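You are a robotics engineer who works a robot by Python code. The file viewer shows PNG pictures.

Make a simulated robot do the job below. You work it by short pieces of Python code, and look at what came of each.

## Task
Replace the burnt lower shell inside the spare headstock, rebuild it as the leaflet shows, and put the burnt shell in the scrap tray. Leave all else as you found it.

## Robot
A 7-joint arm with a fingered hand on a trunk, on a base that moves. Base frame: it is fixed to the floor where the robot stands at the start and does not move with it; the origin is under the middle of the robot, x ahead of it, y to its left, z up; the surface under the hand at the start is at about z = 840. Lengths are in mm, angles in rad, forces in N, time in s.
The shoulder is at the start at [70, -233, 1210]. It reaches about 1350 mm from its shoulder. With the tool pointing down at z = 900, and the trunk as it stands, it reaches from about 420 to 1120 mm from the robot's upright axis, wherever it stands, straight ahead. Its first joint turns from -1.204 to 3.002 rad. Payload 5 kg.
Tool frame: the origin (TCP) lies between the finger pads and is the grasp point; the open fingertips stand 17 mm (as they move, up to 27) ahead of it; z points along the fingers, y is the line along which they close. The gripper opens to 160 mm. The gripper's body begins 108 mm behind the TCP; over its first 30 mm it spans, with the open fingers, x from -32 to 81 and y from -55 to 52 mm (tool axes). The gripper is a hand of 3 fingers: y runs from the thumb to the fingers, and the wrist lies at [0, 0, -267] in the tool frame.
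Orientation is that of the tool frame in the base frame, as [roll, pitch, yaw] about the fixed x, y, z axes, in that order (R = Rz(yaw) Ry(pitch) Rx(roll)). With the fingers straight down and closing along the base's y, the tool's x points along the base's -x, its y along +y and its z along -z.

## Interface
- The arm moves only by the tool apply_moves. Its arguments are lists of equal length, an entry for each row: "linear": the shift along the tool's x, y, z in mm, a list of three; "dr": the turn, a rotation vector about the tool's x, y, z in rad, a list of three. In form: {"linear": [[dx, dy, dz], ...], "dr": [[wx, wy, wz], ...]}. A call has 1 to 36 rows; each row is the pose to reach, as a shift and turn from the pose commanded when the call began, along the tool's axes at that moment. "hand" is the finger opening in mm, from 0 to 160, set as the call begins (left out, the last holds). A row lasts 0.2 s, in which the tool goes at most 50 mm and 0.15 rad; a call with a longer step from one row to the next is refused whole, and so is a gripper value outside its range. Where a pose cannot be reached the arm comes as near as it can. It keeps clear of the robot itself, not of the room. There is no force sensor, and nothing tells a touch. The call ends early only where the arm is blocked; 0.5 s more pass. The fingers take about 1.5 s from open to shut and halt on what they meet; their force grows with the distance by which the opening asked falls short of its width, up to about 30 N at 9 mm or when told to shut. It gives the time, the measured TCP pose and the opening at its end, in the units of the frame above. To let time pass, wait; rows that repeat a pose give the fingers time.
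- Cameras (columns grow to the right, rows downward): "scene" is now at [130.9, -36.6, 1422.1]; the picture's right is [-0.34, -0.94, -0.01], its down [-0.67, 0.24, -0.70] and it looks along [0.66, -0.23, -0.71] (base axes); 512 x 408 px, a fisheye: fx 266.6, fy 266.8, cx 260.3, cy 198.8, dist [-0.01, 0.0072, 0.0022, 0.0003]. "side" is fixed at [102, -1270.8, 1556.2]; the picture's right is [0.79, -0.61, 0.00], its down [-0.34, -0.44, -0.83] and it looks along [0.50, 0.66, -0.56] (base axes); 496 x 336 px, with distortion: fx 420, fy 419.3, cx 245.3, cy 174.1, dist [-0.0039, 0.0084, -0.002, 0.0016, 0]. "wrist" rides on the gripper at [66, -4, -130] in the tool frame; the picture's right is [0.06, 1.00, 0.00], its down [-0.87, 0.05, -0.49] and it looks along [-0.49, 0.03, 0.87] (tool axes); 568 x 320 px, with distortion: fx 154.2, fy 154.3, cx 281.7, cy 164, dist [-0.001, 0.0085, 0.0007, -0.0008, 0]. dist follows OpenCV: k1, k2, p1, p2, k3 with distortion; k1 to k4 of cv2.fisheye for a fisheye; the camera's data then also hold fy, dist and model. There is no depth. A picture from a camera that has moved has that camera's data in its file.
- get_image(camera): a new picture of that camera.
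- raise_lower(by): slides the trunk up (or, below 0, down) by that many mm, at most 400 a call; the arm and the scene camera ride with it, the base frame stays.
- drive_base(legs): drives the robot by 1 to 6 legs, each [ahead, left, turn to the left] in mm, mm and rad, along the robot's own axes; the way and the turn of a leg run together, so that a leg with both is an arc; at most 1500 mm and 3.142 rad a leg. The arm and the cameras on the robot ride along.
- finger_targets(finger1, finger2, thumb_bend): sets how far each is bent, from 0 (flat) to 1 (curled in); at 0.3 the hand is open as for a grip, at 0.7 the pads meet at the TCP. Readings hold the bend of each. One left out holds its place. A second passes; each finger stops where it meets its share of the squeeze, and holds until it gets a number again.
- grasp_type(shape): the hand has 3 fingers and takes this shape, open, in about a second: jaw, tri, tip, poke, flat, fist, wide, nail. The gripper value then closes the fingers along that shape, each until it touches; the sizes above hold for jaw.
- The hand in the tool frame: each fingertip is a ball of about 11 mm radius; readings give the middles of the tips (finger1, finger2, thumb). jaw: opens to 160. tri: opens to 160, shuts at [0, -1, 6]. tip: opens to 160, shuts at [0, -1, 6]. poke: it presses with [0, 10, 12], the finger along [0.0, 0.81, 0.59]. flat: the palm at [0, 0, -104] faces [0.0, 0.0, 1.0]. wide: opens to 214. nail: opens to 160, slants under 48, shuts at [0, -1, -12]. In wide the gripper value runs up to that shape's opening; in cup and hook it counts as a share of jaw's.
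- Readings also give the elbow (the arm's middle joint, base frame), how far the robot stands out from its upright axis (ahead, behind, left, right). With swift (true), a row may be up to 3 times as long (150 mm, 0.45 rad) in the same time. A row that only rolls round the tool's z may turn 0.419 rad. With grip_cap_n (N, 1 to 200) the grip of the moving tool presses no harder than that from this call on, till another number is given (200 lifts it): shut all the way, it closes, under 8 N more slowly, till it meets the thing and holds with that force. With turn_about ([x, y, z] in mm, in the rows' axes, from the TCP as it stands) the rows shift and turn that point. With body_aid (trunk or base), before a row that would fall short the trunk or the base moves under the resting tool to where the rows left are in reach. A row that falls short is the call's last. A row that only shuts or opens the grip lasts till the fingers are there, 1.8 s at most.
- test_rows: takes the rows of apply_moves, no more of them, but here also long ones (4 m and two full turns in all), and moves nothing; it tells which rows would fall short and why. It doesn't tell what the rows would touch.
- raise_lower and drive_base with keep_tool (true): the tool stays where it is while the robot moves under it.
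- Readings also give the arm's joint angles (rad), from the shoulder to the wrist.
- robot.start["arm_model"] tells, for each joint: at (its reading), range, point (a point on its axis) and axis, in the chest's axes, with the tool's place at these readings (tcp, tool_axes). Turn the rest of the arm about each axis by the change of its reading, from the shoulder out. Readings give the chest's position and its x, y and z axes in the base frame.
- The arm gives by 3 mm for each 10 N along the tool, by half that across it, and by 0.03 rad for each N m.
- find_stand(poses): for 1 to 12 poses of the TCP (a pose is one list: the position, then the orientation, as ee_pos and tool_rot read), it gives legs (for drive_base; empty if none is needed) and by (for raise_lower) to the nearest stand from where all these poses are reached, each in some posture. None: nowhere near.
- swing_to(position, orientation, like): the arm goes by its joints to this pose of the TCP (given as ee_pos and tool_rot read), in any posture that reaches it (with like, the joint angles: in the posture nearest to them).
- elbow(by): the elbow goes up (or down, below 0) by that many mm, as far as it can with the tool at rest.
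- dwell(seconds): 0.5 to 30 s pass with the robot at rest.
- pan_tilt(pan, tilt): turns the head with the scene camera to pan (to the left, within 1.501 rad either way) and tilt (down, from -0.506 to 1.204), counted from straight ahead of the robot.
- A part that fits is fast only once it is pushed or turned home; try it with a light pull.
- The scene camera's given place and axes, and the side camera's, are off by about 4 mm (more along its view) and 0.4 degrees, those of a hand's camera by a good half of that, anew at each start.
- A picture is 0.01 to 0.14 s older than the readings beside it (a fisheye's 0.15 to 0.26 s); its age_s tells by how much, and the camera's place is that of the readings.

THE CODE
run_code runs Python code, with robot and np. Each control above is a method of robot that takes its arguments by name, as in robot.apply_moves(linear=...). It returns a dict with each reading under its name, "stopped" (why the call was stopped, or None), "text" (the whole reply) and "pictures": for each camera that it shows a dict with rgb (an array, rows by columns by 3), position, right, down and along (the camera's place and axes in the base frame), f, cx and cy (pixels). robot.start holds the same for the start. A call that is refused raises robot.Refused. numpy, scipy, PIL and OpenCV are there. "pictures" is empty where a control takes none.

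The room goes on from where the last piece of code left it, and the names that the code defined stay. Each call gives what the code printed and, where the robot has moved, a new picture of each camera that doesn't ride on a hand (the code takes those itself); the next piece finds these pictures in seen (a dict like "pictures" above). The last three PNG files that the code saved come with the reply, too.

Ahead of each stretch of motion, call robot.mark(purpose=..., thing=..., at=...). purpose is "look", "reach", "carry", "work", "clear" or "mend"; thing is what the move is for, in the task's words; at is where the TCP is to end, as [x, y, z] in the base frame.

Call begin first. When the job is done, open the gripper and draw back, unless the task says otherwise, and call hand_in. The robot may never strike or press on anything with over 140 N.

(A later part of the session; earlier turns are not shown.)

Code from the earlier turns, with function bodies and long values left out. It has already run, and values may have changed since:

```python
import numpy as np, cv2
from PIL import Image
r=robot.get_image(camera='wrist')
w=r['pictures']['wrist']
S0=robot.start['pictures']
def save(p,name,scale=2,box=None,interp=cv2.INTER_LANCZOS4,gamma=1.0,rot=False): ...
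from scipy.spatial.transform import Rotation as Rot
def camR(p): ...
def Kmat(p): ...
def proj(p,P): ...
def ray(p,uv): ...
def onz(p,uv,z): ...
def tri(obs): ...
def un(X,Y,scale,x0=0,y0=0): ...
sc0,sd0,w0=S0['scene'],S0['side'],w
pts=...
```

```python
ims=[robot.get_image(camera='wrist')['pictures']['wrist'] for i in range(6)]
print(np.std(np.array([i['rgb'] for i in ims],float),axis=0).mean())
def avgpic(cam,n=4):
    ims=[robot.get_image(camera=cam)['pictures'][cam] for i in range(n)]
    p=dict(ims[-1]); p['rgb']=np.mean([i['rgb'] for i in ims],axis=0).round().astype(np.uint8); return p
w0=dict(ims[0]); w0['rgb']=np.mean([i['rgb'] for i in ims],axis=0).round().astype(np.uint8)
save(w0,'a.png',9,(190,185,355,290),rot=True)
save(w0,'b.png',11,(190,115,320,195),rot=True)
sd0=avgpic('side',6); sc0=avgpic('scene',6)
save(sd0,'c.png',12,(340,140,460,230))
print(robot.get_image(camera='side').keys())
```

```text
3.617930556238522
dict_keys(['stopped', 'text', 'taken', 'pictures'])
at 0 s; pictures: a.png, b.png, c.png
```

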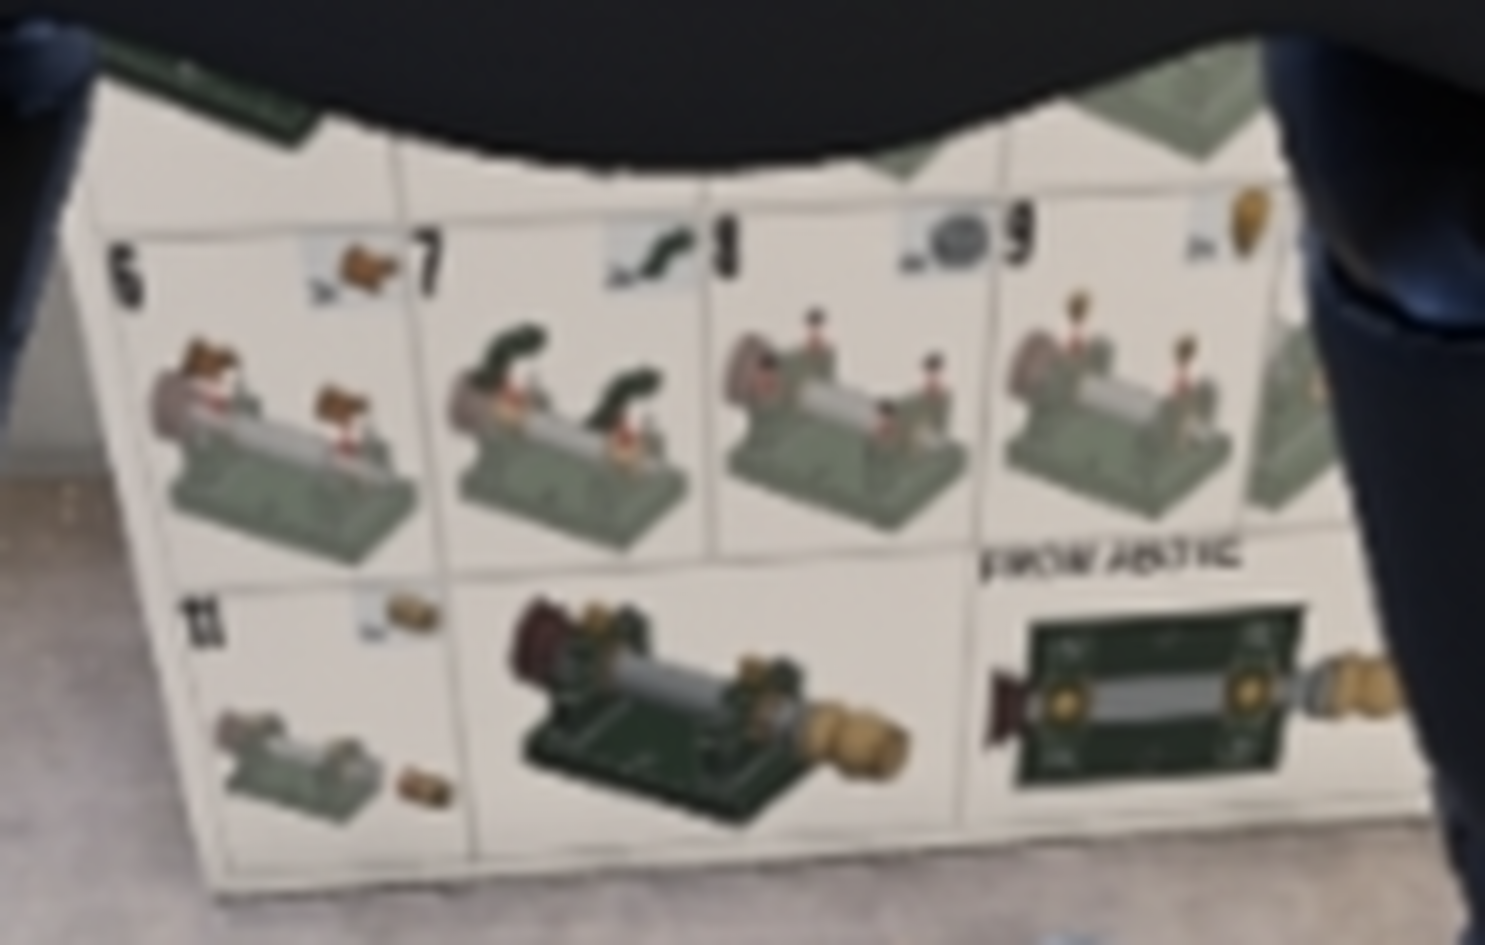

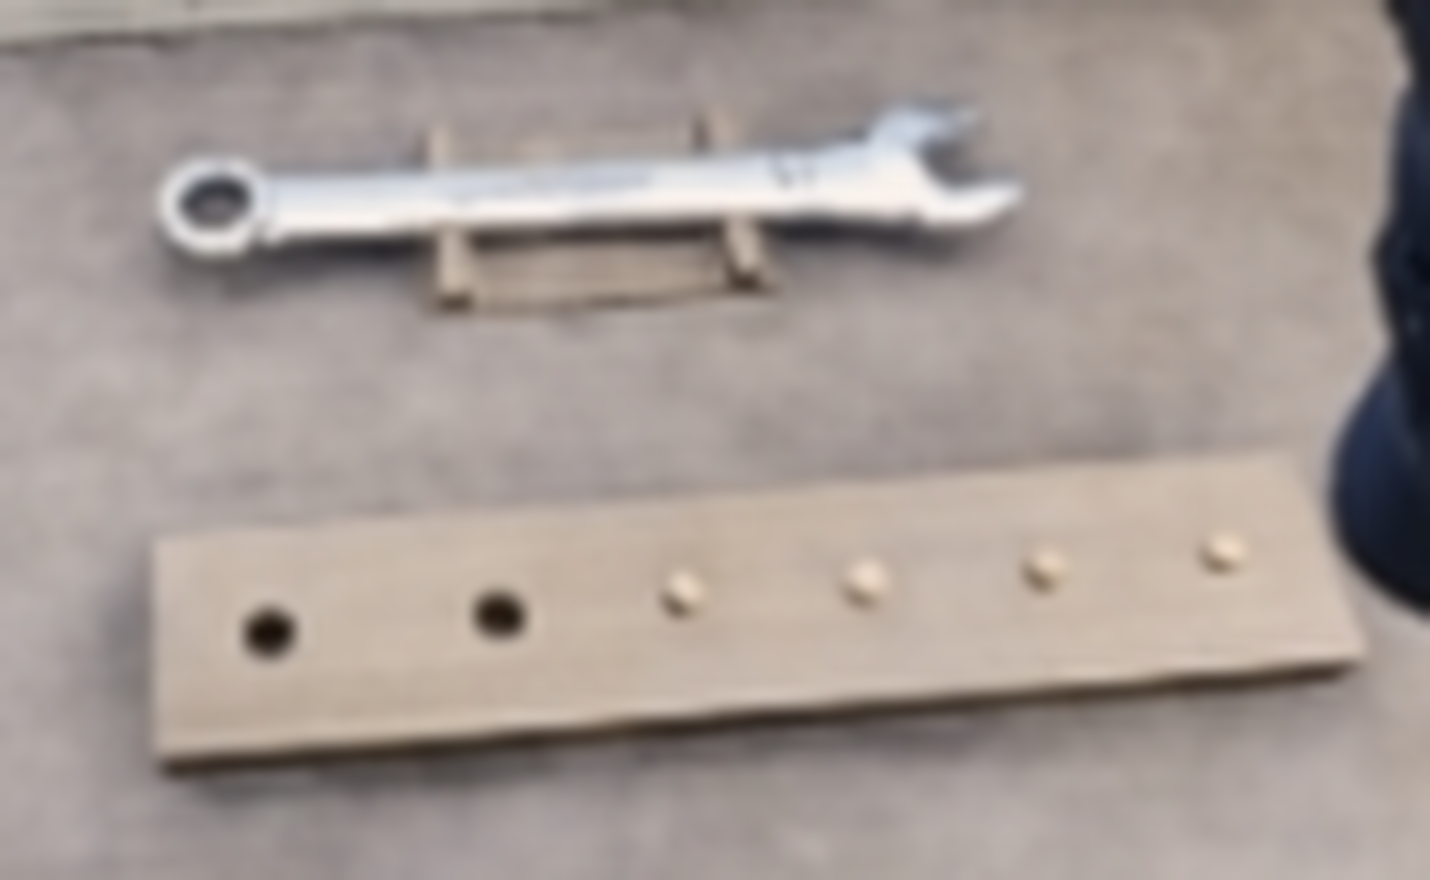

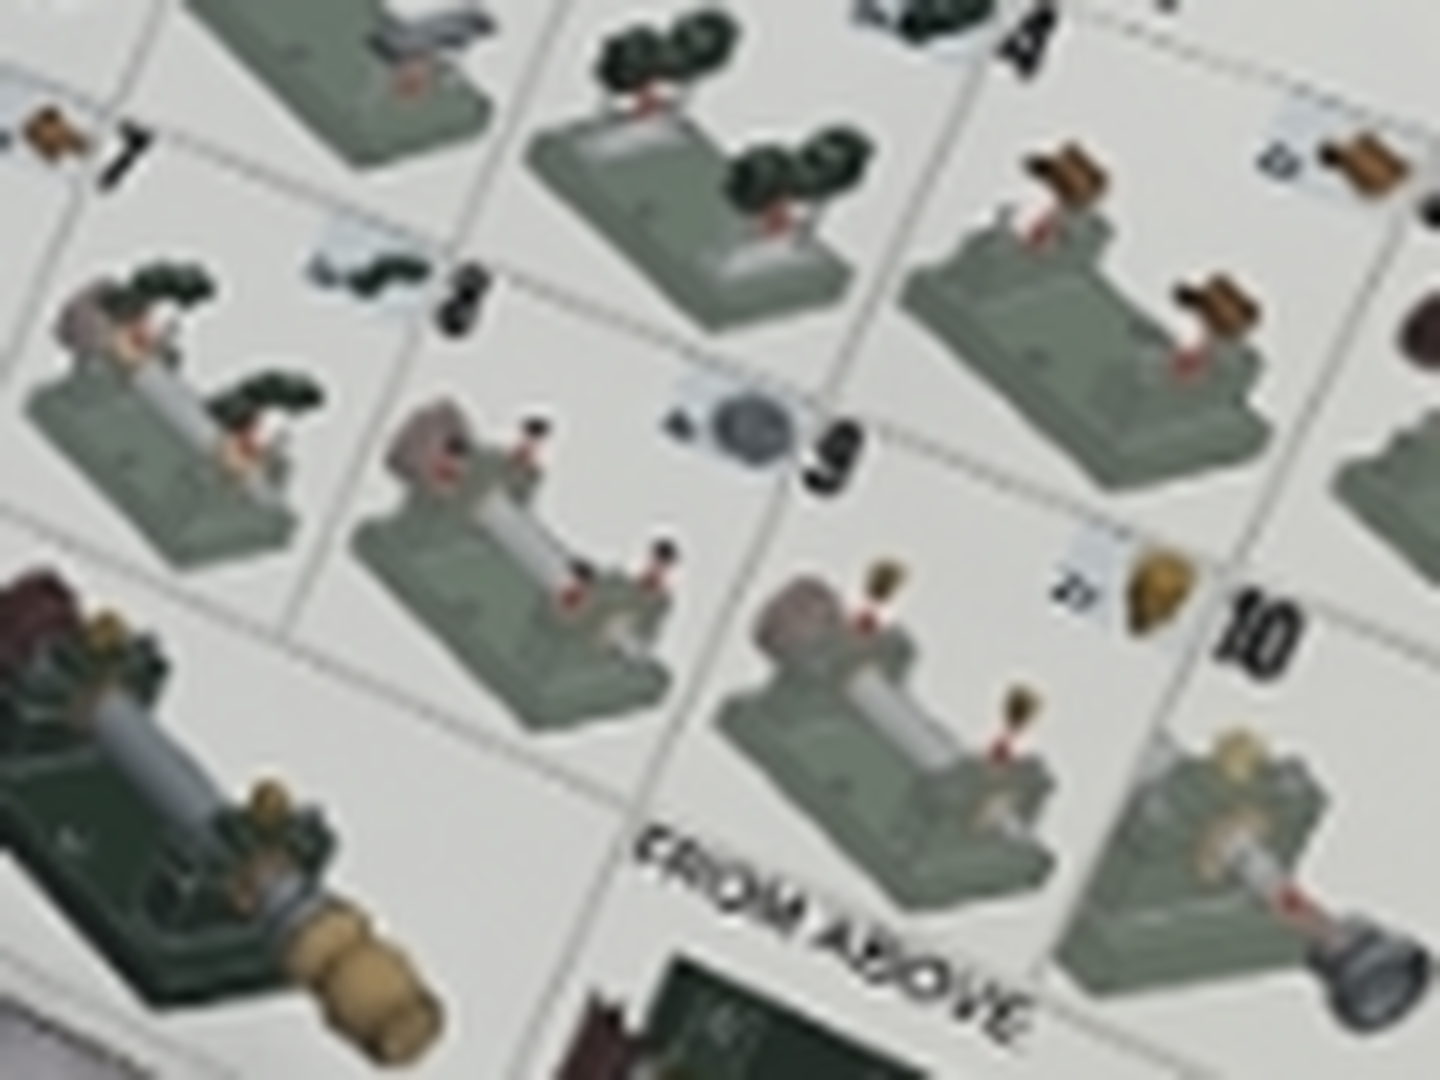

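```python
print({k:robot.start[k] for k in ['ee_pos','tool_rot','fingertips','joint angles','opening']})
R0=np.diag([-1.,1,-1])
def Rz(a): return Rot.from_euler('z',a).as_matrix()
def Rd(deg): return Rz(np.radians(deg))@R0
def Rof(r): return Rot.from_euler('xyz',r['tool_rot']).as_matrix()
def psi(R): return np.degrees(np.arctan2(-R[0,1],R[1,1]))
class St: pass
st=St(); st.p=np.array(robot.start['ee_pos'],float); st.R=Rof(robot.start); st.r=robot.start; st.log=[]
def torows(poses):
    lin=[(st.R.T@(np.asarray(p)-st.p)).tolist() for p,R in poses]
    dr=[Rot.from_matrix(st.R.T@R).as_rotvec().tolist() for p,R in poses]
    return lin,dr
def show(r):
    R=Rof(r); p=np.array(r['ee_pos'])
    e=Rot.from_matrix(R@st.R.T).as_rotvec()
    print('t',r['t'],'stop',r['stopped'],'pos',p,'psi %.2f'%psi(R),'err',p-st.p,'rot mrad',(e*1000).round(1),'open',r['opening'],'tips',np.array(r['fingertips']).tolist(),'q',np.array(r['joint angles']))
def run(poses,hand=None,quiet=False,**kw):
    out=None
    for i in range(0,len(poses),36):
        ch=poses[i:i+36]
        lin,dr=torows(ch)
        a=dict(linear=lin,dr=dr,**kw)
        if hand is not None and i==0: a['hand']=hand
        r=robot.apply_moves(**a)
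        st.p=np.array(ch[-1][0],float); st.R=ch[-1][1].copy(); st.r=r
        st.log.append((st.p.copy(),st.R.copy(),{k:v for k,v in r.items() if k!='pictures'}))
        if r['stopped'] or 'short' in r['text']:
            print('!!',r['text']); show(r); return r
    if not quiet: show(r)
    return r
def test(p,deg):
    lin,dr=torows([(np.array(p,float),Rd(deg))])
    return robot.test_rows(linear=lin,dr=dr)
for nm,p,d in [('C2',(510,-531,960),8),('C1',(487,-361,960),8),('peg4',(643,-952,865),8),('span',(738,-812,865),98),('span-',(738,-812,865),-82),('slat',(380,40,860),8),('slat',(390,-30,860),8),('new',(689,101,860),8),('new',(689,101,860),-60),('tray',(797,-118,870),8),('N1',(440,-368,945),8)]:
    print(nm,p,d,test(p,d)['text'])
```

```text
{'ee_pos': [560.3, -782.2, 1075.4], 'tool_rot': [3.14, -0.002, 3.141], 'fingertips': [[14.9, 89.4, 7.4], [-15.3, 89.3, 7.4], [-0.1, -91.9, 4.4]], 'joint angles': [-0.068, 2.077, -0.038, 1.669, -1.401, 0.485, 0.147], 'opening': 160.1}
C2 (510, -531, 960) 8 every row is in reach
fingertips at the last pose, as now bent (base frame): [[480.0, -443.0, 955.0], [510.0, -439.0, 955.0], [520.0, -621.0, 957.0]]
C1 (487, -361, 960) 8 every row is in reach
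fingertips at the last pose, as now bent (base frame): [[457.0, -273.0, 954.0], [487.0, -269.0, 954.0], [497.0, -451.0, 957.0]]
peg4 (643, -952, 865) 8 every row is in reach
fingertips at the last pose, as now bent (base frame): [[614.0, -864.0, 860.0], [643.0, -860.0, 861.0], [654.0, -1042.0, 863.0]]
span (738, -812, 865) 98 every row is in reach
fingertips at the last pose, as now bent (base frame): [[649.0, -838.0, 861.0], [645.0, -809.0, 860.0], [827.0, -798.0, 863.0]]
span- (738, -812, 865) -82 every row is in reach
fingertips at the last pose, as now bent (base frame): [[823.0, -784.0, 861.0], [827.0, -813.0, 861.0], [645.0, -824.0, 863.0]]
slat (380, 40, 860) 8 would fall short: row 1 (row 1: joint 2, 4 at its end (1 is at the shoulder); short by 411.0 mm and 0.07 rad; another posture of the arm reaches the last pose; with body_aid the robot looks for a place from which the rows are in reach)
fingertips at the last pose, as now bent (base frame): [[350.0, 128.0, 853.0], [380.0, 132.0, 853.0], [390.0, -50.0, 856.0]]
slat (390, -30, 860) 8 would fall short: row 1 (row 1: joint 2, 4 at its end (1 is at the shoulder); short by 343.0 mm and 0.052 rad; the last pose is in reach with the trunk moved by 100.0 mm; with body_aid the robot looks for a place from which the rows are in reach)
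fingertips at the last pose, as now bent (base frame): [[360.0, 58.0, 853.0], [390.0, 62.0, 854.0], [400.0, -120.0, 856.0]]
new (689, 101, 860) 8 would fall short: row 1 (row 1: joint 1, 2 at its end (1 is at the shoulder); short by 229.0 mm and 0.035 rad; another posture of the arm reaches the last pose; with body_aid the robot looks for a place from which the rows are in reach)
fingertips at the last pose, as now bent (base frame): [[659.0, 189.0, 854.0], [689.0, 193.0, 854.0], [699.0, 11.0, 856.0]]
new (689, 101, 860) -60 would fall short: row 1 (row 1: joint 1, 2 at its end (1 is at the shoulder); short by 229.0 mm and 0.262 rad; another posture of the arm reaches the last pose; with body_aid the robot looks for a place from which the rows are in reach)
fingertips at the last pose, as now bent (base frame): [[757.0, 160.0, 854.0], [772.0, 134.0, 854.0], [607.0, 56.0, 856.0]]
tray (797, -118, 870) 8 would fall short: row 1 (row 1: joint 1, 2 at its end (1 is at the shoulder); short by 75.0 mm and 0.017 rad; another posture of the arm reaches the last pose; with body_aid the robot looks for a place from which the rows are in reach)
fingertips at the last pose, as now bent (base frame): [[767.0, -30.0, 864.0], [797.0, -26.0, 864.0], [807.0, -208.0, 867.0]]
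N1 (440, -368, 945) 8 would fall short: row 1 (row 1: joint 4 at its end (1 is at the shoulder); short by 33.0 mm and 0.017 rad; the last pose is in reach with the trunk moved by -150.0 mm; with body_aid the robot looks for a place from which the rows are in reach)
fingertips at the last pose, as now bent (base frame): [[410.0, -280.0, 939.0], [440.0, -276.0, 939.0], [450.0, -458.0, 942.0]]
at 0 s; pictures: scene, side
```

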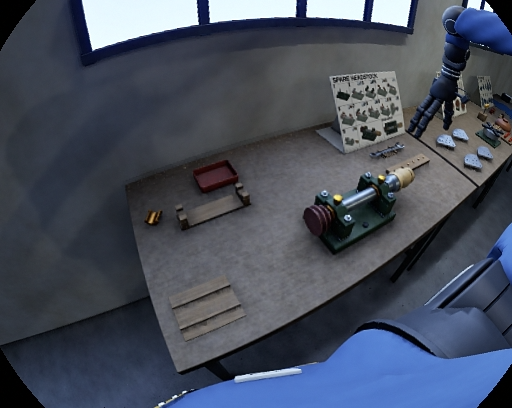

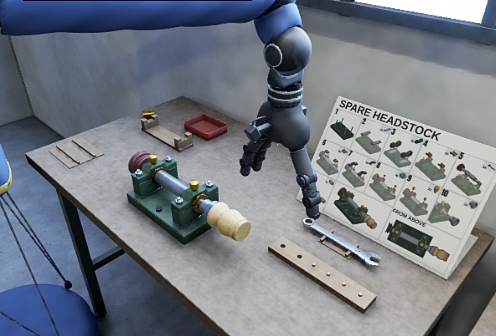

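```python
AM=robot.start['arm_model']
q_at=np.array(AM['at']); qr=np.array(AM['range']); qp=np.array(AM['point']); qa=np.array(AM['axis']); qa/=np.linalg.norm(qa,axis=1)[:,None]
tcp0=np.array(AM['tcp']); TR0=np.array(AM['tool_axes']).T
u_,s_,v_=np.linalg.svd(TR0); TR0=u_@v_
def rodr(a,t):
    K=np.array([[0,-a[2],a[1]],[a[2],0,-a[0]],[-a[1],a[0],0]]); return np.eye(3)+np.sin(t)*K+(1-np.cos(t))*K@K
def fk(q,full=False):
    R=np.eye(3);t=np.zeros(3);P=[];A=[]
    for i in range(7):
        P.append(R@qp[i]+t);A.append(R@qa[i])
        Ri=rodr(qa[i],q[i]-q_at[i]); t=R@(qp[i]-Ri@qp[i])+t; R=R@Ri
    p=R@tcp0+t
    if full: return p,R@TR0,np.array(P),np.array(A)
    return p,R@TR0
def ik(p,R,q0,iters=60,margin=0.04):
    q=q0.copy(); lo=qr[:,0]+margin; hi=qr[:,1]-margin; q=np.clip(q,lo,hi)
    for it in range(iters):
        pp,RR,P,A=fk(q,True)
        e=np.r_[(p-pp)/300,Rot.from_matrix(R@RR.T).as_rotvec()]
        if np.linalg.norm(e)<1e-4: return q,0
        J=np.r_[np.cross(A,pp-P).T/300,A.T]
        free=np.ones(7,bool)
        for k in range(4):
            Jf=J*free
            dq=Jf.T@np.linalg.solve(Jf@Jf.T+1e-3*np.eye(6),e)
            bad=((q>=hi-1e-9)&(dq>0))|((q<=lo+1e-9)&(dq<0))
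            if not bad.any(): break
            free&=~bad
        n=np.abs(dq).max()
        if n>0.3: dq*=0.3/n
        q=np.clip(q+dq,lo,hi)
    return q,np.linalg.norm(e)
pp,RR,P,A=fk(q_at,True); print(P)
print(fk(np.zeros(7),True))
tg={'C2':(510,-531,960),'C1':(487,-361,960),'N1':(440,-368,940),'N3':(461,-540,940),'peg4':(643,-952,865),'span':(738,-812,865),'slatL':(375,50,865),'slatR':(390,-35,865),'slatUp':(385,0,980),'new':(689,101,860),'tray':(797,-118,870),'cradle':(650,-70,890),'sp1':(340,-380,940),'sp3':(360,-550,940)}
rng=np.random.default_rng(0)
def feas(stand,deg=8):
    dx,dy,th,dz=stand
    Rc=Rz(th); pc=np.array([2.2+dx,-7.6+dy,1209.4+dz])
    out={}
    for k,p in tg.items():
        q,e=ik(Rc.T@(np.array(p)-pc),Rc.T@Rd(deg),q_at)
        out[k]=(q,e)
    return out
for stand in [(0,0,0,0),(0,0,0,100),(0,0,0,200),(0,0,0,300),(0,0,0,-150),(-100,0,0,0),(-100,0,0,100),(-100,0,0,200),(-100,100,0,100),(-100,0,0.3,100),(-100,-200,0.6,100)]:
    o=feas(stand); print(stand,[k for k,(q,e) in o.items() if e>1e-3])
o=feas((0,0,0,200))
for k,(q,e) in o.items(): print(k,q,round(e,3),fk(q,True)[2][3]+[2,-7,1409])
print(robot.find_stand(poses=[list(tg[k])+[np.pi,0,np.pi+0.14] for k in ['C2','N1','peg4','span','slatL','slatR','new','tray','cradle','sp1','sp3','slatUp']])['text'])
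```

```text
[[  67.1 -137.6    1.6]
 [  67.1 -225.5    2.1]
 [  72.5 -372.4   84.5]
 [ 122.5 -715.8  273. ]
 [ 546.  -720.8  228.9]
 [ 552.8 -765.2  146.1]
 [ 553.  -765.9   91.1]]
(array([   70.21,  -234.14, -1344.57]), array([[ 0.  ,  1.  ,  0.  ],
       [ 1.  , -0.  , -0.01],
       [-0.01,  0.  , -1.  ]]), array([[   67.1 ,  -137.6 ,     1.6 ],
       [   67.1 ,  -225.5 ,     2.1 ],
       [   67.51,  -226.59,  -166.41],
       [  106.04,  -229.16,  -559.43],
       [   69.34,  -231.79,  -983.66],
       [   69.57,  -232.43, -1077.86],
       [   69.64,  -232.77, -1132.86]]), array([[ 0.  , -1.  ,  0.01],
       [-1.  , -0.  , -0.  ],
       [ 0.  , -0.01, -1.  ],
       [-0.  , -1.  ,  0.01],
       [-1.  ,  0.  , -0.  ],
       [-0.  , -1.  ,  0.01],
       [ 0.  , -0.01, -1.  ]]))
(0, 0, 0, 0) ['N1', 'slatL', 'slatR', 'slatUp', 'new', 'tray', 'cradle', 'sp1']
(0, 0, 0, 100) ['N1', 'slatL', 'slatR', 'slatUp', 'new', 'tray', 'cradle', 'sp1']
(0, 0, 0, 200) ['peg4', 'span', 'slatL', 'slatR', 'slatUp', 'new', 'tray', 'cradle', 'sp1']
(0, 0, 0, 300) ['N1', 'peg4', 'span', 'slatL', 'slatR', 'slatUp', 'new', 'tray', 'cradle']
(0, 0, 0, -150) ['N1', 'slatL', 'slatR', 'slatUp', 'new', 'tray', 'cradle', 'sp1']
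(-100, 0, 0, 0) ['slatL', 'slatR', 'slatUp', 'new', 'tray', 'cradle', 'sp1']
(-100, 0, 0, 100) ['peg4', 'span', 'slatL', 'slatR', 'slatUp', 'new', 'tray', 'cradle', 'sp1']
(-100, 0, 0, 200) ['peg4', 'span', 'slatL', 'slatR', 'slatUp', 'new', 'tray', 'cradle']
(-100, 100, 0, 100) ['peg4', 'span', 'slatL', 'slatR', 'slatUp', 'new', 'tray', 'cradle']
(-100, 0, 0.3, 100) ['slatL', 'slatR', 'slatUp', 'new', 'tray', 'sp1']
(-100, -200, 0.6, 100) ['C1', 'N1', 'slatL', 'slatR', 'slatUp', 'new', 'sp1', 'sp3']
C2 [-0.7   1.93  0.24  2.17 -1.01 -0.03  0.61] 0 [ 228.04 -755.09 1547.04]
C1 [-0.94  2.24  0.42  2.37 -0.86 -0.13  1.05] 0 [ 378.75 -663.28 1599.17]
N1 [-0.97  2.18  0.39  2.44 -0.87 -0.23  1.04] 0 [ 361.74 -684.94 1573.86]
N3 [ 0.43  1.49 -0.66  2.21 -1.43 -0.19  0.52] 0 [ 124.51 -790.85 1366.03]
peg4 [-1.11  2.22 -0.23  1.16 -0.17  0.71  0.39] 0.115 [ 384.6  -683.25 1529.88]
span [-1.11  2.4  -0.19  1.29 -0.16  0.65  0.59] 0.145 [ 453.22 -614.8  1563.14]
slatL [-1.11  2.53  0.62  2.47 -0.47 -0.12  1.38] 0.738 [ 504.56 -537.86 1595.35]
slatR [-1.11  2.53  0.55  2.47 -0.5  -0.18  1.34] 0.549 [ 504.04 -539.77 1593.39]
slatUp [-1.11  2.53  0.85  2.47 -0.72  0.01  1.54] 0.46 [ 505.27 -532.61 1602.15]
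new [-1.11  2.53  0.65  2.1  -0.35  0.06  1.13] 0.917 [ 504.74 -537.04 1596.27]
tray [-1.11  2.53  0.6   1.95 -0.53  0.07  1.08] 0.526 [ 504.44 -538.31 1594.87]
cradle [-1.11  2.53  0.66  2.16 -0.59 -0.02  1.23] 0.446 [ 504.75 -537.   1596.31]
sp1 [ 1.02  1.38 -1.37  2.47 -1.43 -0.24  0.92] 0.149 [ 193.71 -777.66 1346.81]
sp3 [ 0.32  1.76 -0.81  2.36 -1.09 -0.2   0.5 ] 0 [  68.39 -788.7  1497.62]
legs: []
by: -300.0
at 0 s; pictures: scene, side
```

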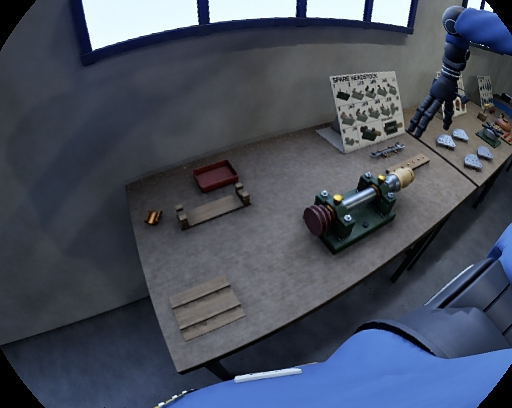

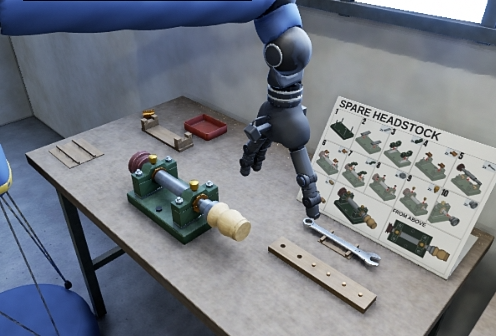

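```python
def sols(p,R,stand,n=40):
    dx,dy,th,dz=stand
    Rc=Rz(th); pc=np.array([2.2+dx,-7.6+dy,1209.4+dz])
    out=[]
    for i in range(n):
        q0=rng.uniform(qr[:,0],qr[:,1]); q0[6]=0
        q,e=ik(Rc.T@(np.array(p)-pc),Rc.T@R,q0,iters=40)
        if e<1e-3:
            el=Rc@fk(q,True)[2][3]+pc
            m=np.minimum(q-qr[:,0],qr[:,1]-q)[:6].min()
            out.append((m,q,el))
    out.sort(key=lambda x:-x[0]); return out
import time
t0=time.time()
for stand in [(0,0,0,0),(0,0,0,200),(-100,0,0,100)]:
    print(stand)
    for k,p in tg.items():
        o=[s for s in sols(p,Rd(8),stand,25) if s[2][2]>1000]
        print('  ',k,len(o),*( (round(o[0][0],2),o[0][1],o[0][2].round()) if o else ()))
    print(time.time()-t0)
```

```text
(0, 0, 0, 0)
   C2 14 0.24 [ 2.5  -0.01  2.33  2.25  0.5   0.38  0.93] [ 426. -254. 1647.]
   C1 17 0.06 [ 2.47  1.09 -2.38  2.45 -1.29  0.26  1.1 ] [ 268. -717. 1421.]
   N1 0
   N3 15 0.2 [ 2.18 -0.16  1.96  2.32  0.97  0.27  0.88] [ 537. -177. 1520.]
   peg4 13 0.41 [2.   0.57 2.15 1.13 0.94 0.65 1.19] [ 492. -563. 1383.]
   span 16 0.4 [1.92 0.31 2.1  1.24 1.07 0.51 1.4 ] [ 569. -436. 1374.]
   slatL 0
   slatR 0
   slatUp 0
   new 6 0.46 [ 1.99  0.12 -2.11  1.81 -1.    0.3   1.52] [ 590. -267. 1423.]
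   tray 5 0.31 [ 1.93  0.45 -2.1   1.7  -1.16  0.28  1.08] [ 562. -446. 1380.]
   cradle 9 0.35 [ 2.02  0.46 -2.08  2.06 -1.12  0.22  1.41] [ 545. -450. 1422.]
   sp1 0
   sp3 18 0.05 [ 1.82 -0.11  1.53  2.46  1.42  0.21  0.63] [ 613. -209. 1354.]
9.942135095596313
(0, 0, 0, 200)
   C2 15 0.35 [-0.7   1.93  0.23  2.17 -1.01 -0.03  0.61] [ 229. -755. 1549.]
   C1 15 0.15 [ 2.02  1.06 -2.42  2.37 -1.1  -0.15  1.03] [ 347. -711. 1517.]
   N1 19 0.08 [ 1.59  1.23 -1.94  2.43 -1.33 -0.25  1.03] [ 289. -751. 1407.]
   N3 19 0.28 [-0.56  1.99 -0.05  2.23 -0.84 -0.07  0.6 ] [ 222. -746. 1586.]
   peg4 14 0.33 [ 1.49  1.21 -2.02  0.9  -1.14  0.3  -0.38] [ 297. -747. 1381.]
   span 8 0.41 [1.6  0.34 2.15 1.08 1.06 0.29 1.51] [ 588. -452. 1410.]
   slatL 8 0.21 [ 1.66  0.02 -2.18  2.31 -1.03 -0.33  2.02] [ 631. -216. 1440.]
   slatR 11 0.14 [ 1.57  0.27 -2.14  2.38 -1.15 -0.4   1.88] [ 619. -354. 1395.]
   slatUp 0
   new 9 0.42 [ 1.64  0.11 -2.1   1.66 -1.04  0.03  1.4 ] [ 631. -264. 1433.]
   tray 5 0.26 [ 1.54  0.47 -1.92  1.56 -1.2  -0.02  0.95] [ 586. -455. 1384.]
   cradle 5 0.11 [ 1.91  0.26 -2.45  1.96 -0.72  0.04  1.43] [ 597. -351. 1567.]
   sp1 0
   sp3 16 0.16 [ 1.6  -0.04  1.92  2.36  1.3  -0.22  0.72] [ 632. -245. 1416.]
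18.252093076705933
(-100, 0, 0, 100)
   C2 13 0.45 [-0.65  2.12  0.3   2.02 -1.01  0.21  0.63] [ 180. -706. 1532.]
   C1 18 0.23 [-0.77  2.33  0.45  2.22 -0.89  0.16  1.02] [ 271. -626. 1579.]
   N1 19 0.21 [-0.94  2.12  0.71  2.31 -1.14  0.04  1.01] [ 238. -699. 1477.]
   N3 16 0.41 [-0.59  2.02  0.24  2.1  -1.05  0.14  0.61] [ 139. -734. 1504.]
   peg4 11 0.24 [1.62 0.66 2.18 0.57 1.23 0.55 1.68] [ 393. -603. 1314.]
   span 16 0.19 [1.76 0.44 2.37 0.88 0.93 0.67 1.53] [ 461. -498. 1382.]
   slatL 4 0.05 [ 1.55  0.26 -1.77  2.23 -1.41 -0.14  1.82] [ 521. -343. 1296.]
   slatR 6 0.14 [ 1.63  0.43 -1.87  2.3  -1.32 -0.14  1.71] [ 495. -433. 1334.]
   slatUp 4 0.1 [ 1.79  0.38 -1.73  2.34 -1.37  0.09  1.82] [ 494. -405. 1422.]
   new 8 0.42 [ 1.8   0.07 -2.14  1.5  -1.02  0.27  1.3 ] [ 522. -242. 1420.]
   tray 4 0.35 [ 1.8   0.31 -2.22  1.37 -1.04  0.33  0.94] [ 504. -376. 1416.]
   cradle 9 0.36 [ 1.83  0.4  -2.1   1.77 -1.11  0.15  1.21] [ 486. -422. 1431.]
   sp1 0
   sp3 11 0.22 [-0.37  2.32 -0.32  2.29 -0.57  0.12  0.66] [ 136. -650. 1651.]
27.109312772750854
at 0 s; pictures: none, as the robot has not moved
```

```python
def ikm(p,R,q0,iters=60):
    q=q0.copy(); lo,hi=qr[:,0],qr[:,1]
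    for it in range(iters):
        pp,RR,P,A=fk(q,True)
        e=np.r_[(p-pp)/300,Rot.from_matrix(R@RR.T).as_rotvec()]
        J=np.r_[np.cross(A,pp-P).T/300,A.T]
        Jp=J.T@np.linalg.inv(J@J.T+1e-4*np.eye(6))
        g=np.exp(-(q-lo)/0.15)-np.exp(-(hi-q)/0.15); g[6]=0
        n=np.linalg.svd(J)[2][-1]
        dq=Jp@e+(n*np.clip(n@g*0.3,-0.1,0.1) if it<iters-4 else 0)
        m=np.abs(dq).max()
        if m>0.3: dq*=0.3/m
        q=q+dq
    return q,np.linalg.norm(e),np.minimum(q-lo,hi-q)[:6].min()
qB=np.array([1.8,0.5,-2.1,1.8,-1.1,0.1,1.0])
tg2={'C2':(510,-531,960),'C1up':(487,-361,1040),'N1':(440,-368,940),'N1up':(440,-368,1010),'peg4':(643,-952,860),'span':(738,-812,865),'slatL':(375,40,865),'slatUp':(390,-30,950),'new':(689,101,860),'tray':(797,-118,870),'sp1':(375,-440,960)}
res=[]
t0=time.time()
for dx in (-50,-100,-150):
  for dy in (0,-100,-200):
    for th in (0,0.25):
      for dz in (100,200,300):
        Rc=Rz(th); pc=np.array([2.2+dx,-7.6+dy,1209.4+dz]); ms={}
        for k,p in tg2.items():
            q,e,m=ikm(Rc.T@(np.array(p)-pc),Rc.T@Rd(8),qB,25)
            ms[k]=m if e<2e-3 else -1
        res.append((min(ms.values()),(dx,dy,th,dz),ms))
res.sort(key=lambda x:-x[0])
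for m,s,ms in res[:12]: print(round(m,2),s,{k:round(float(v),2) for k,v in ms.items()})
print(time.time()-t0)
```

```text
0.23 (-150, -100, 0, 300) {'C2': 0.38, 'C1up': 0.35, 'N1': 0.4, 'N1up': 0.36, 'peg4': 0.38, 'span': 0.39, 'slatL': 0.4, 'slatUp': 0.41, 'new': 0.23, 'tray': 0.41, 'sp1': 0.32}
0.23 (-150, -100, 0.25, 300) {'C2': 0.34, 'C1up': 0.27, 'N1': 0.35, 'N1up': 0.27, 'peg4': 0.44, 'span': 0.44, 'slatL': 0.42, 'slatUp': 0.39, 'new': 0.44, 'tray': 0.45, 'sp1': 0.23}
0.22 (-100, -100, 0, 300) {'C2': 0.37, 'C1up': 0.34, 'N1': 0.35, 'N1up': 0.27, 'peg4': 0.44, 'span': 0.44, 'slatL': 0.39, 'slatUp': 0.4, 'new': 0.29, 'tray': 0.43, 'sp1': 0.22}
0.22 (-150, -100, 0, 200) {'C2': 0.29, 'C1up': 0.32, 'N1': 0.34, 'N1up': 0.3, 'peg4': 0.38, 'span': 0.37, 'slatL': 0.4, 'slatUp': 0.42, 'new': 0.27, 'tray': 0.38, 'sp1': 0.22}
0.21 (-50, 0, 0, 300) {'C2': 0.35, 'C1up': 0.27, 'N1': 0.29, 'N1up': 0.21, 'peg4': 0.4, 'span': 0.43, 'slatL': 0.39, 'slatUp': 0.24, 'new': 0.43, 'tray': 0.46, 'sp1': 0.21}
0.19 (-100, 0, 0.25, 300) {'C2': 0.32, 'C1up': 0.19, 'N1': 0.3, 'N1up': 0.22, 'peg4': 0.38, 'span': 0.43, 'slatL': 0.38, 'slatUp': 0.21, 'new': 0.46, 'tray': 0.47, 'sp1': 0.22}
0.19 (-150, -200, 0.25, 300) {'C2': 0.35, 'C1up': 0.32, 'N1': 0.34, 'N1up': 0.26, 'peg4': 0.46, 'span': 0.46, 'slatL': 0.41, 'slatUp': 0.41, 'new': 0.38, 'tray': 0.44, 'sp1': 0.19}
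0.19 (-100, 0, 0, 200) {'C2': 0.23, 'C1up': 0.24, 'N1': 0.28, 'N1up': 0.23, 'peg4': 0.31, 'span': 0.37, 'slatL': 0.35, 'slatUp': 0.22, 'new': 0.41, 'tray': 0.4, 'sp1': 0.19}
0.15 (-150, -100, 0, 100) {'C2': 0.22, 'C1up': 0.29, 'N1': 0.28, 'N1up': 0.26, 'peg4': 0.26, 'span': 0.28, 'slatL': 0.42, 'slatUp': 0.36, 'new': 0.29, 'tray': 0.35, 'sp1': 0.15}
0.14 (-100, -100, 0.25, 300) {'C2': 0.33, 'C1up': 0.23, 'N1': 0.25, 'N1up': 0.17, 'peg4': 0.45, 'span': 0.46, 'slatL': 0.41, 'slatUp': 0.31, 'new': 0.44, 'tray': 0.46, 'sp1': 0.14}
0.13 (-50, -100, 0, 300) {'C2': 0.36, 'C1up': 0.23, 'N1': 0.25, 'N1up': 0.17, 'peg4': 0.45, 'span': 0.45, 'slatL': 0.37, 'slatUp': 0.35, 'new': 0.32, 'tray': 0.44, 'sp1': 0.13}
0.13 (-50, 0, 0.25, 300) {'C2': 0.31, 'C1up': 0.17, 'N1': 0.21, 'N1up': 0.13, 'peg4': 0.43, 'span': 0.45, 'slatL': 0.31, 'slatUp': 0.13, 'new': 0.46, 'tray': 0.47, 'sp1': 0.15}
13.489541292190552
at 0 s; pictures: none, as the robot has not moved
```

```python
robot.mark(purpose='reach',thing='oil cup of the spare headstock',at=[510,-531,962])
r=robot.drive_base(legs=[[-100,-50,0]]); print(r['text'])
r=robot.raise_lower(by=280); print(r['text'])
st.r=r; st.p=np.array(r['ee_pos'],float); st.R=Rof(r)
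V={}
def snap(name,n=5,cams=('wrist',)):
    out=None
    for c in cams:
        p=avgpic(c,n); p['ee']=np.array(st.r['ee_pos'],float); p['R']=Rof(st.r); p['tips']=np.array(st.r['fingertips']); p['cmd']=(st.p.copy(),st.R.copy()); p['q']=np.array(st.r['joint angles']); p['cam']=c
        V[name if c=='wrist' else name+'_'+c]=p
        if out is None: out=p
    return out
w0['ee']=np.array(robot.start['ee_pos']); w0['R']=Rof(robot.start); w0['tips']=np.array(robot.start['fingertips']); w0['cam']='wrist'; V['w0']=w0
p=snap('w1'); save(p,'a.png',2.5)
for k in V:
    p=V[k]; print(k,p['R'].T@(p['position']-p['ee']),(camR(p)@p['R']).round(4).tolist())
def chest(r): return np.array(r['chest position']),np.array(r['chest axes']).T
pc,Rc=chest(r)
print(ikm(Rc.T@(np.array([515,-600,1080])-pc),Rc.T@Rd(8),qB,40))
```

```text
t: 1.6
ee_pos: [457.0, -833.4, 1076.0]
tool_rot: [3.138, 0.0, 3.141]
opening: 160.2
shape: jaw
bend: [0.3, 0.3, 0.3]
fingertips: [[14.9, 90.5, 6.0], [-14.9, 90.4, 6.8], [-0.1, -91.9, 4.4]]
joint angles: [-0.068, 2.077, -0.038, 1.667, -1.401, 0.487, 0.147]
elbow: [23.7, -773.9, 1475.6]
trunk travel left (down, up): [-600.0, 340.0]
robot x, y, heading: [-100.6, -49.9, 0.002]
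stands out: [606.0, 280.0, 280.0, 889.0]
chest position: [-99.5, -57.9, 1210.2]
chest axes: [[1.0, -0.0004, -0.0018], [0.0004, 1.0, 0.0069], [0.0018, -0.0069, 1.0]]
head pan, tilt: [-0.342, 0.785]
t: 5.4
ee_pos: [458.7, -831.1, 1354.7]
tool_rot: [3.14, -0.004, 3.141]
opening: 160.2
shape: jaw
bend: [0.3, 0.3, 0.3]
fingertips: [[14.9, 90.5, 6.0], [-14.9, 90.4, 6.8], [-0.1, -91.9, 4.4]]
joint angles: [-0.068, 2.073, -0.037, 1.672, -1.403, 0.483, 0.15]
elbow: [26.5, -775.4, 1757.1]
trunk travel left (down, up): [-880.0, 60.0]
robot x, y, heading: [-100.3, -49.7, 0.002]
stands out: [608.0, 280.0, 280.0, 888.0]
chest position: [-97.4, -59.5, 1488.6]
chest axes: [[1.0, 0.0002, -0.0023], [-0.0002, 1.0, 0.0062], [0.0023, -0.0062, 1.0]]
head pan, tilt: [-0.342, 0.785]
w0 [  67.46   -4.53 -131.67] [[0.0631, 0.998, 0.002], [-0.8689, 0.0559, -0.4919], [-0.491, 0.0294, 0.8707]]
w1 [  66.62   -5.33 -131.04] [[0.0638, 0.998, 0.0004], [-0.8683, 0.0557, -0.4929], [-0.4919, 0.0311, 0.8701]]
(array([ 2.02,  1.26, -2.25,  1.94, -1.29,  0.04,  0.51]), np.float64(6.093666193844431e-16), np.float64(0.1729151801627693))
at 5 s; pictures: scene, side, a.png
```

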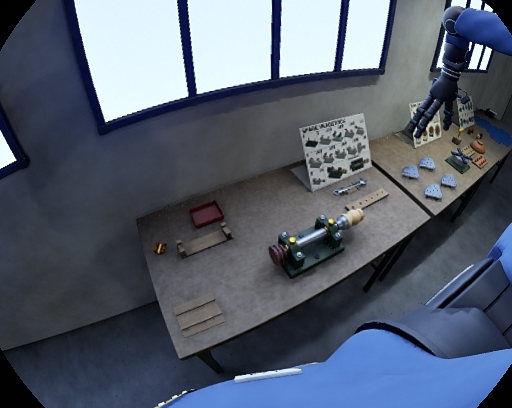

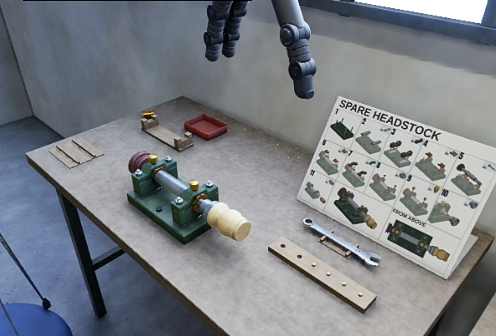

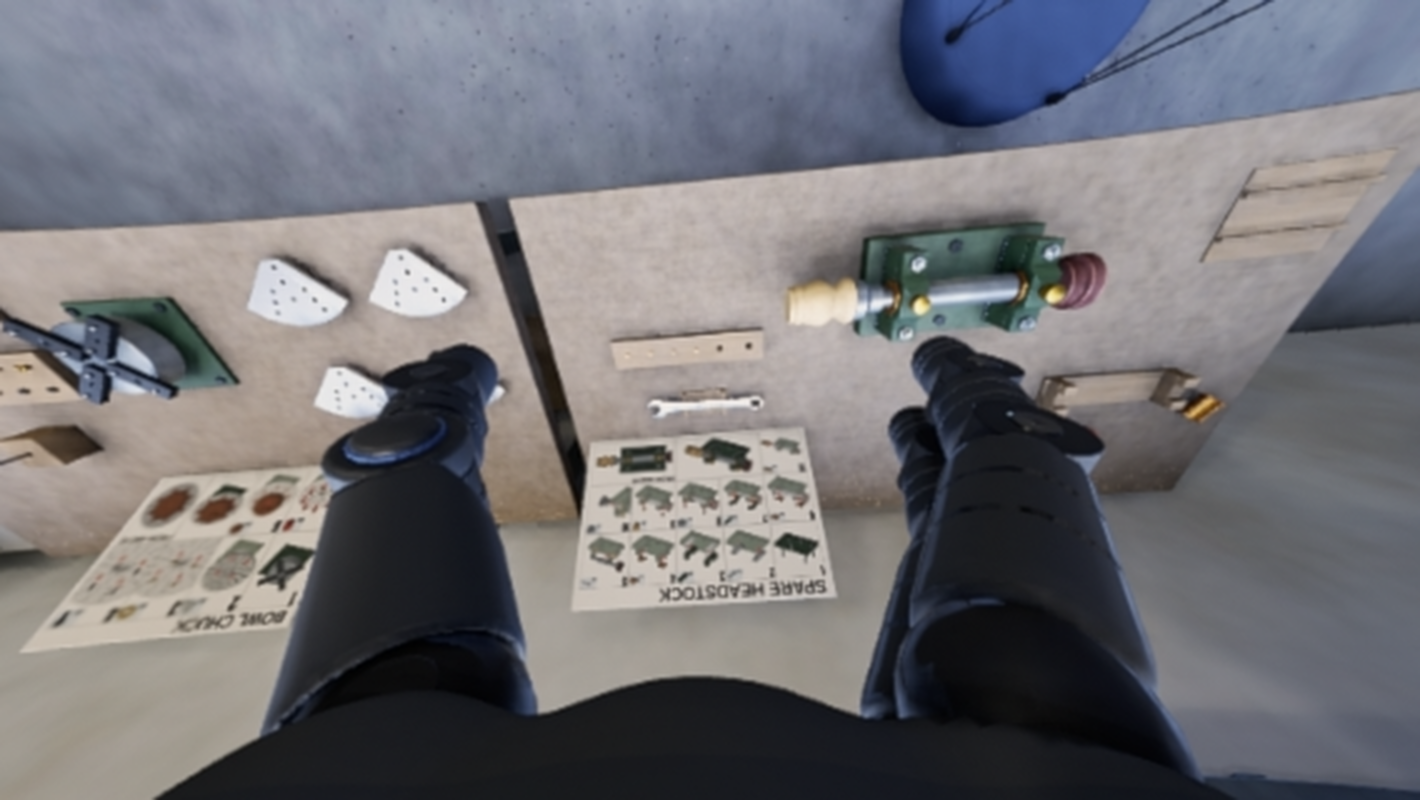

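```python
def eul(R): return Rot.from_matrix(R).as_euler('xyz').tolist()
tp=np.array([512,-590,1085.]); 
qq,e,m=ikm(Rc.T@(tp-pc),Rc.T@Rd(8),qB,40); print(qq,m)
r=robot.swing_to(position=tp.tolist(),orientation=eul(Rd(8)),like=qq.tolist()); print(r['text'])
st.r=r; st.p=tp.copy(); st.R=Rd(8)
p=snap('w2'); save(p,'a.png',2.5)
print(p['R'].T@(p['position']-p['ee']),(camR(p)@p['R']).round(4).tolist())
print(st.R.T@(p['position']-st.p),(camR(p)@st.R).round(4).tolist())
```

```text
[ 2.03  1.25 -2.25  1.97 -1.3   0.04  0.53] 0.1701720497882706
t: 15.4
ee_pos: [512.4, -589.8, 1083.7]
tool_rot: [3.14, 0.003, -3.002]
opening: 160.2
shape: jaw
bend: [0.3, 0.3, 0.3]
fingertips: [[14.9, 90.5, 6.0], [-14.9, 90.4, 6.8], [-0.1, -91.9, 4.4]]
joint angles: [1.569, 1.306, -1.663, 1.965, -1.484, -0.042, 0.518]
elbow: [154.8, -812.7, 1490.0]
trunk travel left (down, up): [-880.0, 60.0]
robot x, y, heading: [-100.3, -49.7, 0.002]
stands out: [682.0, 280.0, 280.0, 860.0]
chest position: [-95.6, -59.1, 1492.2]
chest axes: [[1.0, 0.0002, -0.0032], [-0.0002, 1.0, 0.0059], [0.0032, -0.0059, 1.0]]
head pan, tilt: [-0.342, 0.785]
[  64.94   -5.56 -131.7 ] [[0.0623, 0.9981, 0.0001], [-0.8696, 0.0543, -0.4907], [-0.4897, 0.0305, 0.8713]]
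[  64.91   -5.62 -130.2 ] [[0.0623, 0.9981, -0.0013], [-0.8682, 0.0535, -0.4934], [-0.4923, 0.0318, 0.8698]]
at 15 s; pictures: scene, side, a.png
```

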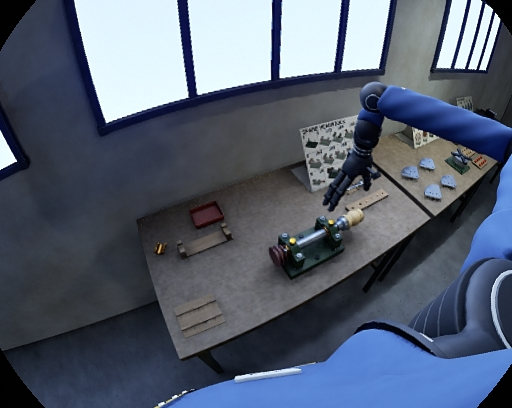

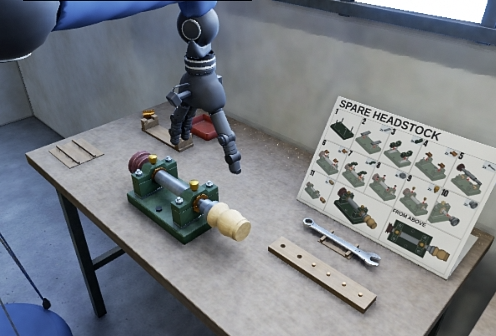

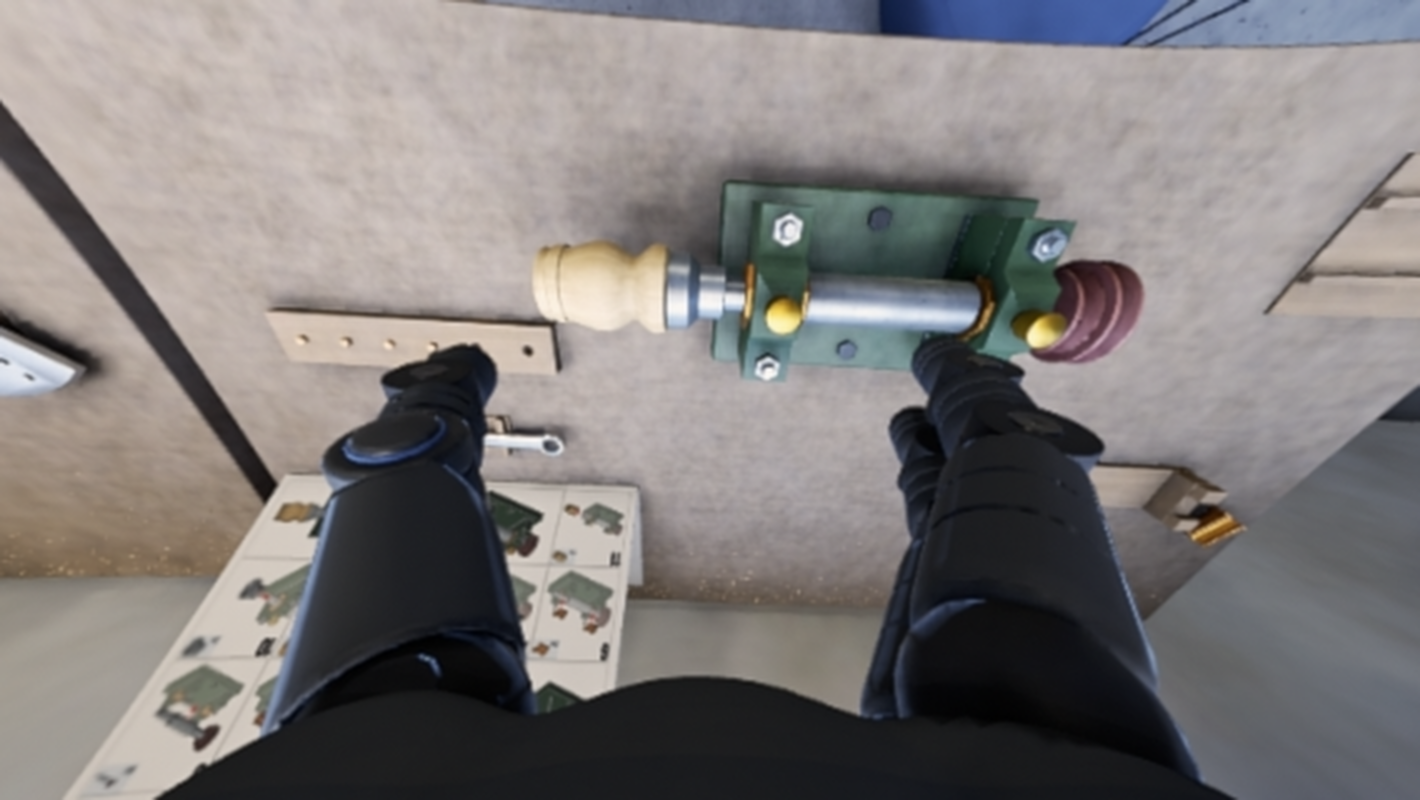

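```python
from scipy.spatial.transform import Slerp
def path(wps,v=36.,w=0.125,blend=25.,ease=True,vend=None,vstart=None):
    """wps: list of (pos, psi_deg or R). Smooth rows from the commanded pose, corners rounded."""
    P=[st.p.copy()]+[np.array(a,float) for a,b in wps]
    Rs=[st.R.copy()]+[(Rd(b) if np.isscalar(b) else b) for a,b in wps]
    rv=[Rot.from_matrix(R) for R in Rs]
    # dense polyline with rounded corners
    dp=[];ds=[]
    n=len(P)
    L=[np.linalg.norm(P[i+1]-P[i]) for i in range(n-1)]
    def at(s):
        i=min(int(s),n-2); return P[i]+(P[i+1]-P[i])*(s-i)
    for s in np.linspace(0,n-1,200*(n-1)+1):
        p=at(s); k=int(round(s))
        if 0<k<n-1 and blend>0 and min(L[k-1],L[k])>1e-3:
            b=min(blend,L[k-1]*0.45,L[k]*0.45)
            d=(s-k)*(L[k-1] if s<k else L[k])
            if abs(d)<b:
                a0=at(k-b/L[k-1]); a1=at(k+b/L[k]); t=(d+b)/(2*b)
                p=(1-t)**2*a0+2*t*(1-t)*P[k]+t*t*a1
        dp.append(p);ds.append(s)
    dp=np.array(dp);ds=np.array(ds)
    sl=Slerp(np.arange(n),Rot.concatenate(rv)); dR=sl(ds)
    cost=np.maximum(np.linalg.norm(np.diff(dp,axis=0),axis=1)/v,(dR[1:]*dR[:-1].inv()).magnitude()/w)
    c=np.r_[0,np.cumsum(cost)]; T=c[-1]
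    if T<1e-6: return [(P[-1],Rs[-1])]
    # step profile
    a=[0.35,0.7] if vstart is None else vstart; z=[0.7,0.4,0.18] if vend is None else vend
    if not ease: a=[];z=[]
    if T<=sum(a)+sum(z):
        steps=np.array(a+z) if T>1.2 else (np.array([0.3,0.45,0.25]) if T>0.25 else np.array([1.]))
        if not ease: steps=np.ones(int(np.ceil(T)))
    else: steps=np.array(a+[1.]*int(np.ceil(T-sum(a)-sum(z)))+z)
    cs=np.cumsum(steps)/steps.sum()*T
    out=[]
    for x in cs:
        s=np.interp(x,c,ds); p=np.array([np.interp(x,c,dp[:,j]) for j in range(3)])
        out.append((p,sl([min(s,n-1)]).as_matrix()[0]))
    out[-1]=(P[-1],Rs[-1])
    return out
def go(wps,hand=None,hold=0,kw={},quiet=False,**k):
    ps=path(wps,**k); ps+= [ps[-1]]*hold
    return run(ps,hand=hand,quiet=quiet,**kw)
C2a=tri([(w0,un(893,527,6,310,10)),(V['w2'],un(784,316,2.5)),(V['w1'],un(922,305,2.5))]); print(C2a)
r=go([((506,-531,1012),8)],hand=70,hold=1)
p=snap('w3'); save(p,'a.png',2.5)
print(p['R'].T@(p['position']-p['ee']),(camR(p)@p['R']).round(4).tolist())
print(st.R.T@(p['position']-st.p),(camR(p)@st.R).round(4).tolist())
```

```text
(array([ 503.27, -541.74,  974.18]), [[0.2, -0.1], [0.4, -1.1], [-0.2, 0.6]])
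t 17.3 stop None pos [ 506.9 -531.6 1010.9] psi 8.00 err [ 0.9 -0.6 -1.1] rot mrad [ 0.5 -0.9 -0. ] open 69.5 tips [[15.1, 42.2, 6.0], [-15.0, 43.5, 5.8], [-0.4, -47.5, 5.1]] q [ 1.62  1.22 -1.91  2.   -1.3  -0.11  0.63]
[  66.57   -3.2  -132.07] [[0.0614, 0.9981, -0.0013], [-0.8692, 0.0528, -0.4916], [-0.4906, 0.0314, 0.8708]]
[  65.89   -3.97 -130.9 ] [[0.0614, 0.9981, -0.0017], [-0.8687, 0.0526, -0.4925], [-0.4915, 0.0317, 0.8703]]
at 17 s; pictures: scene, side, a.png
```

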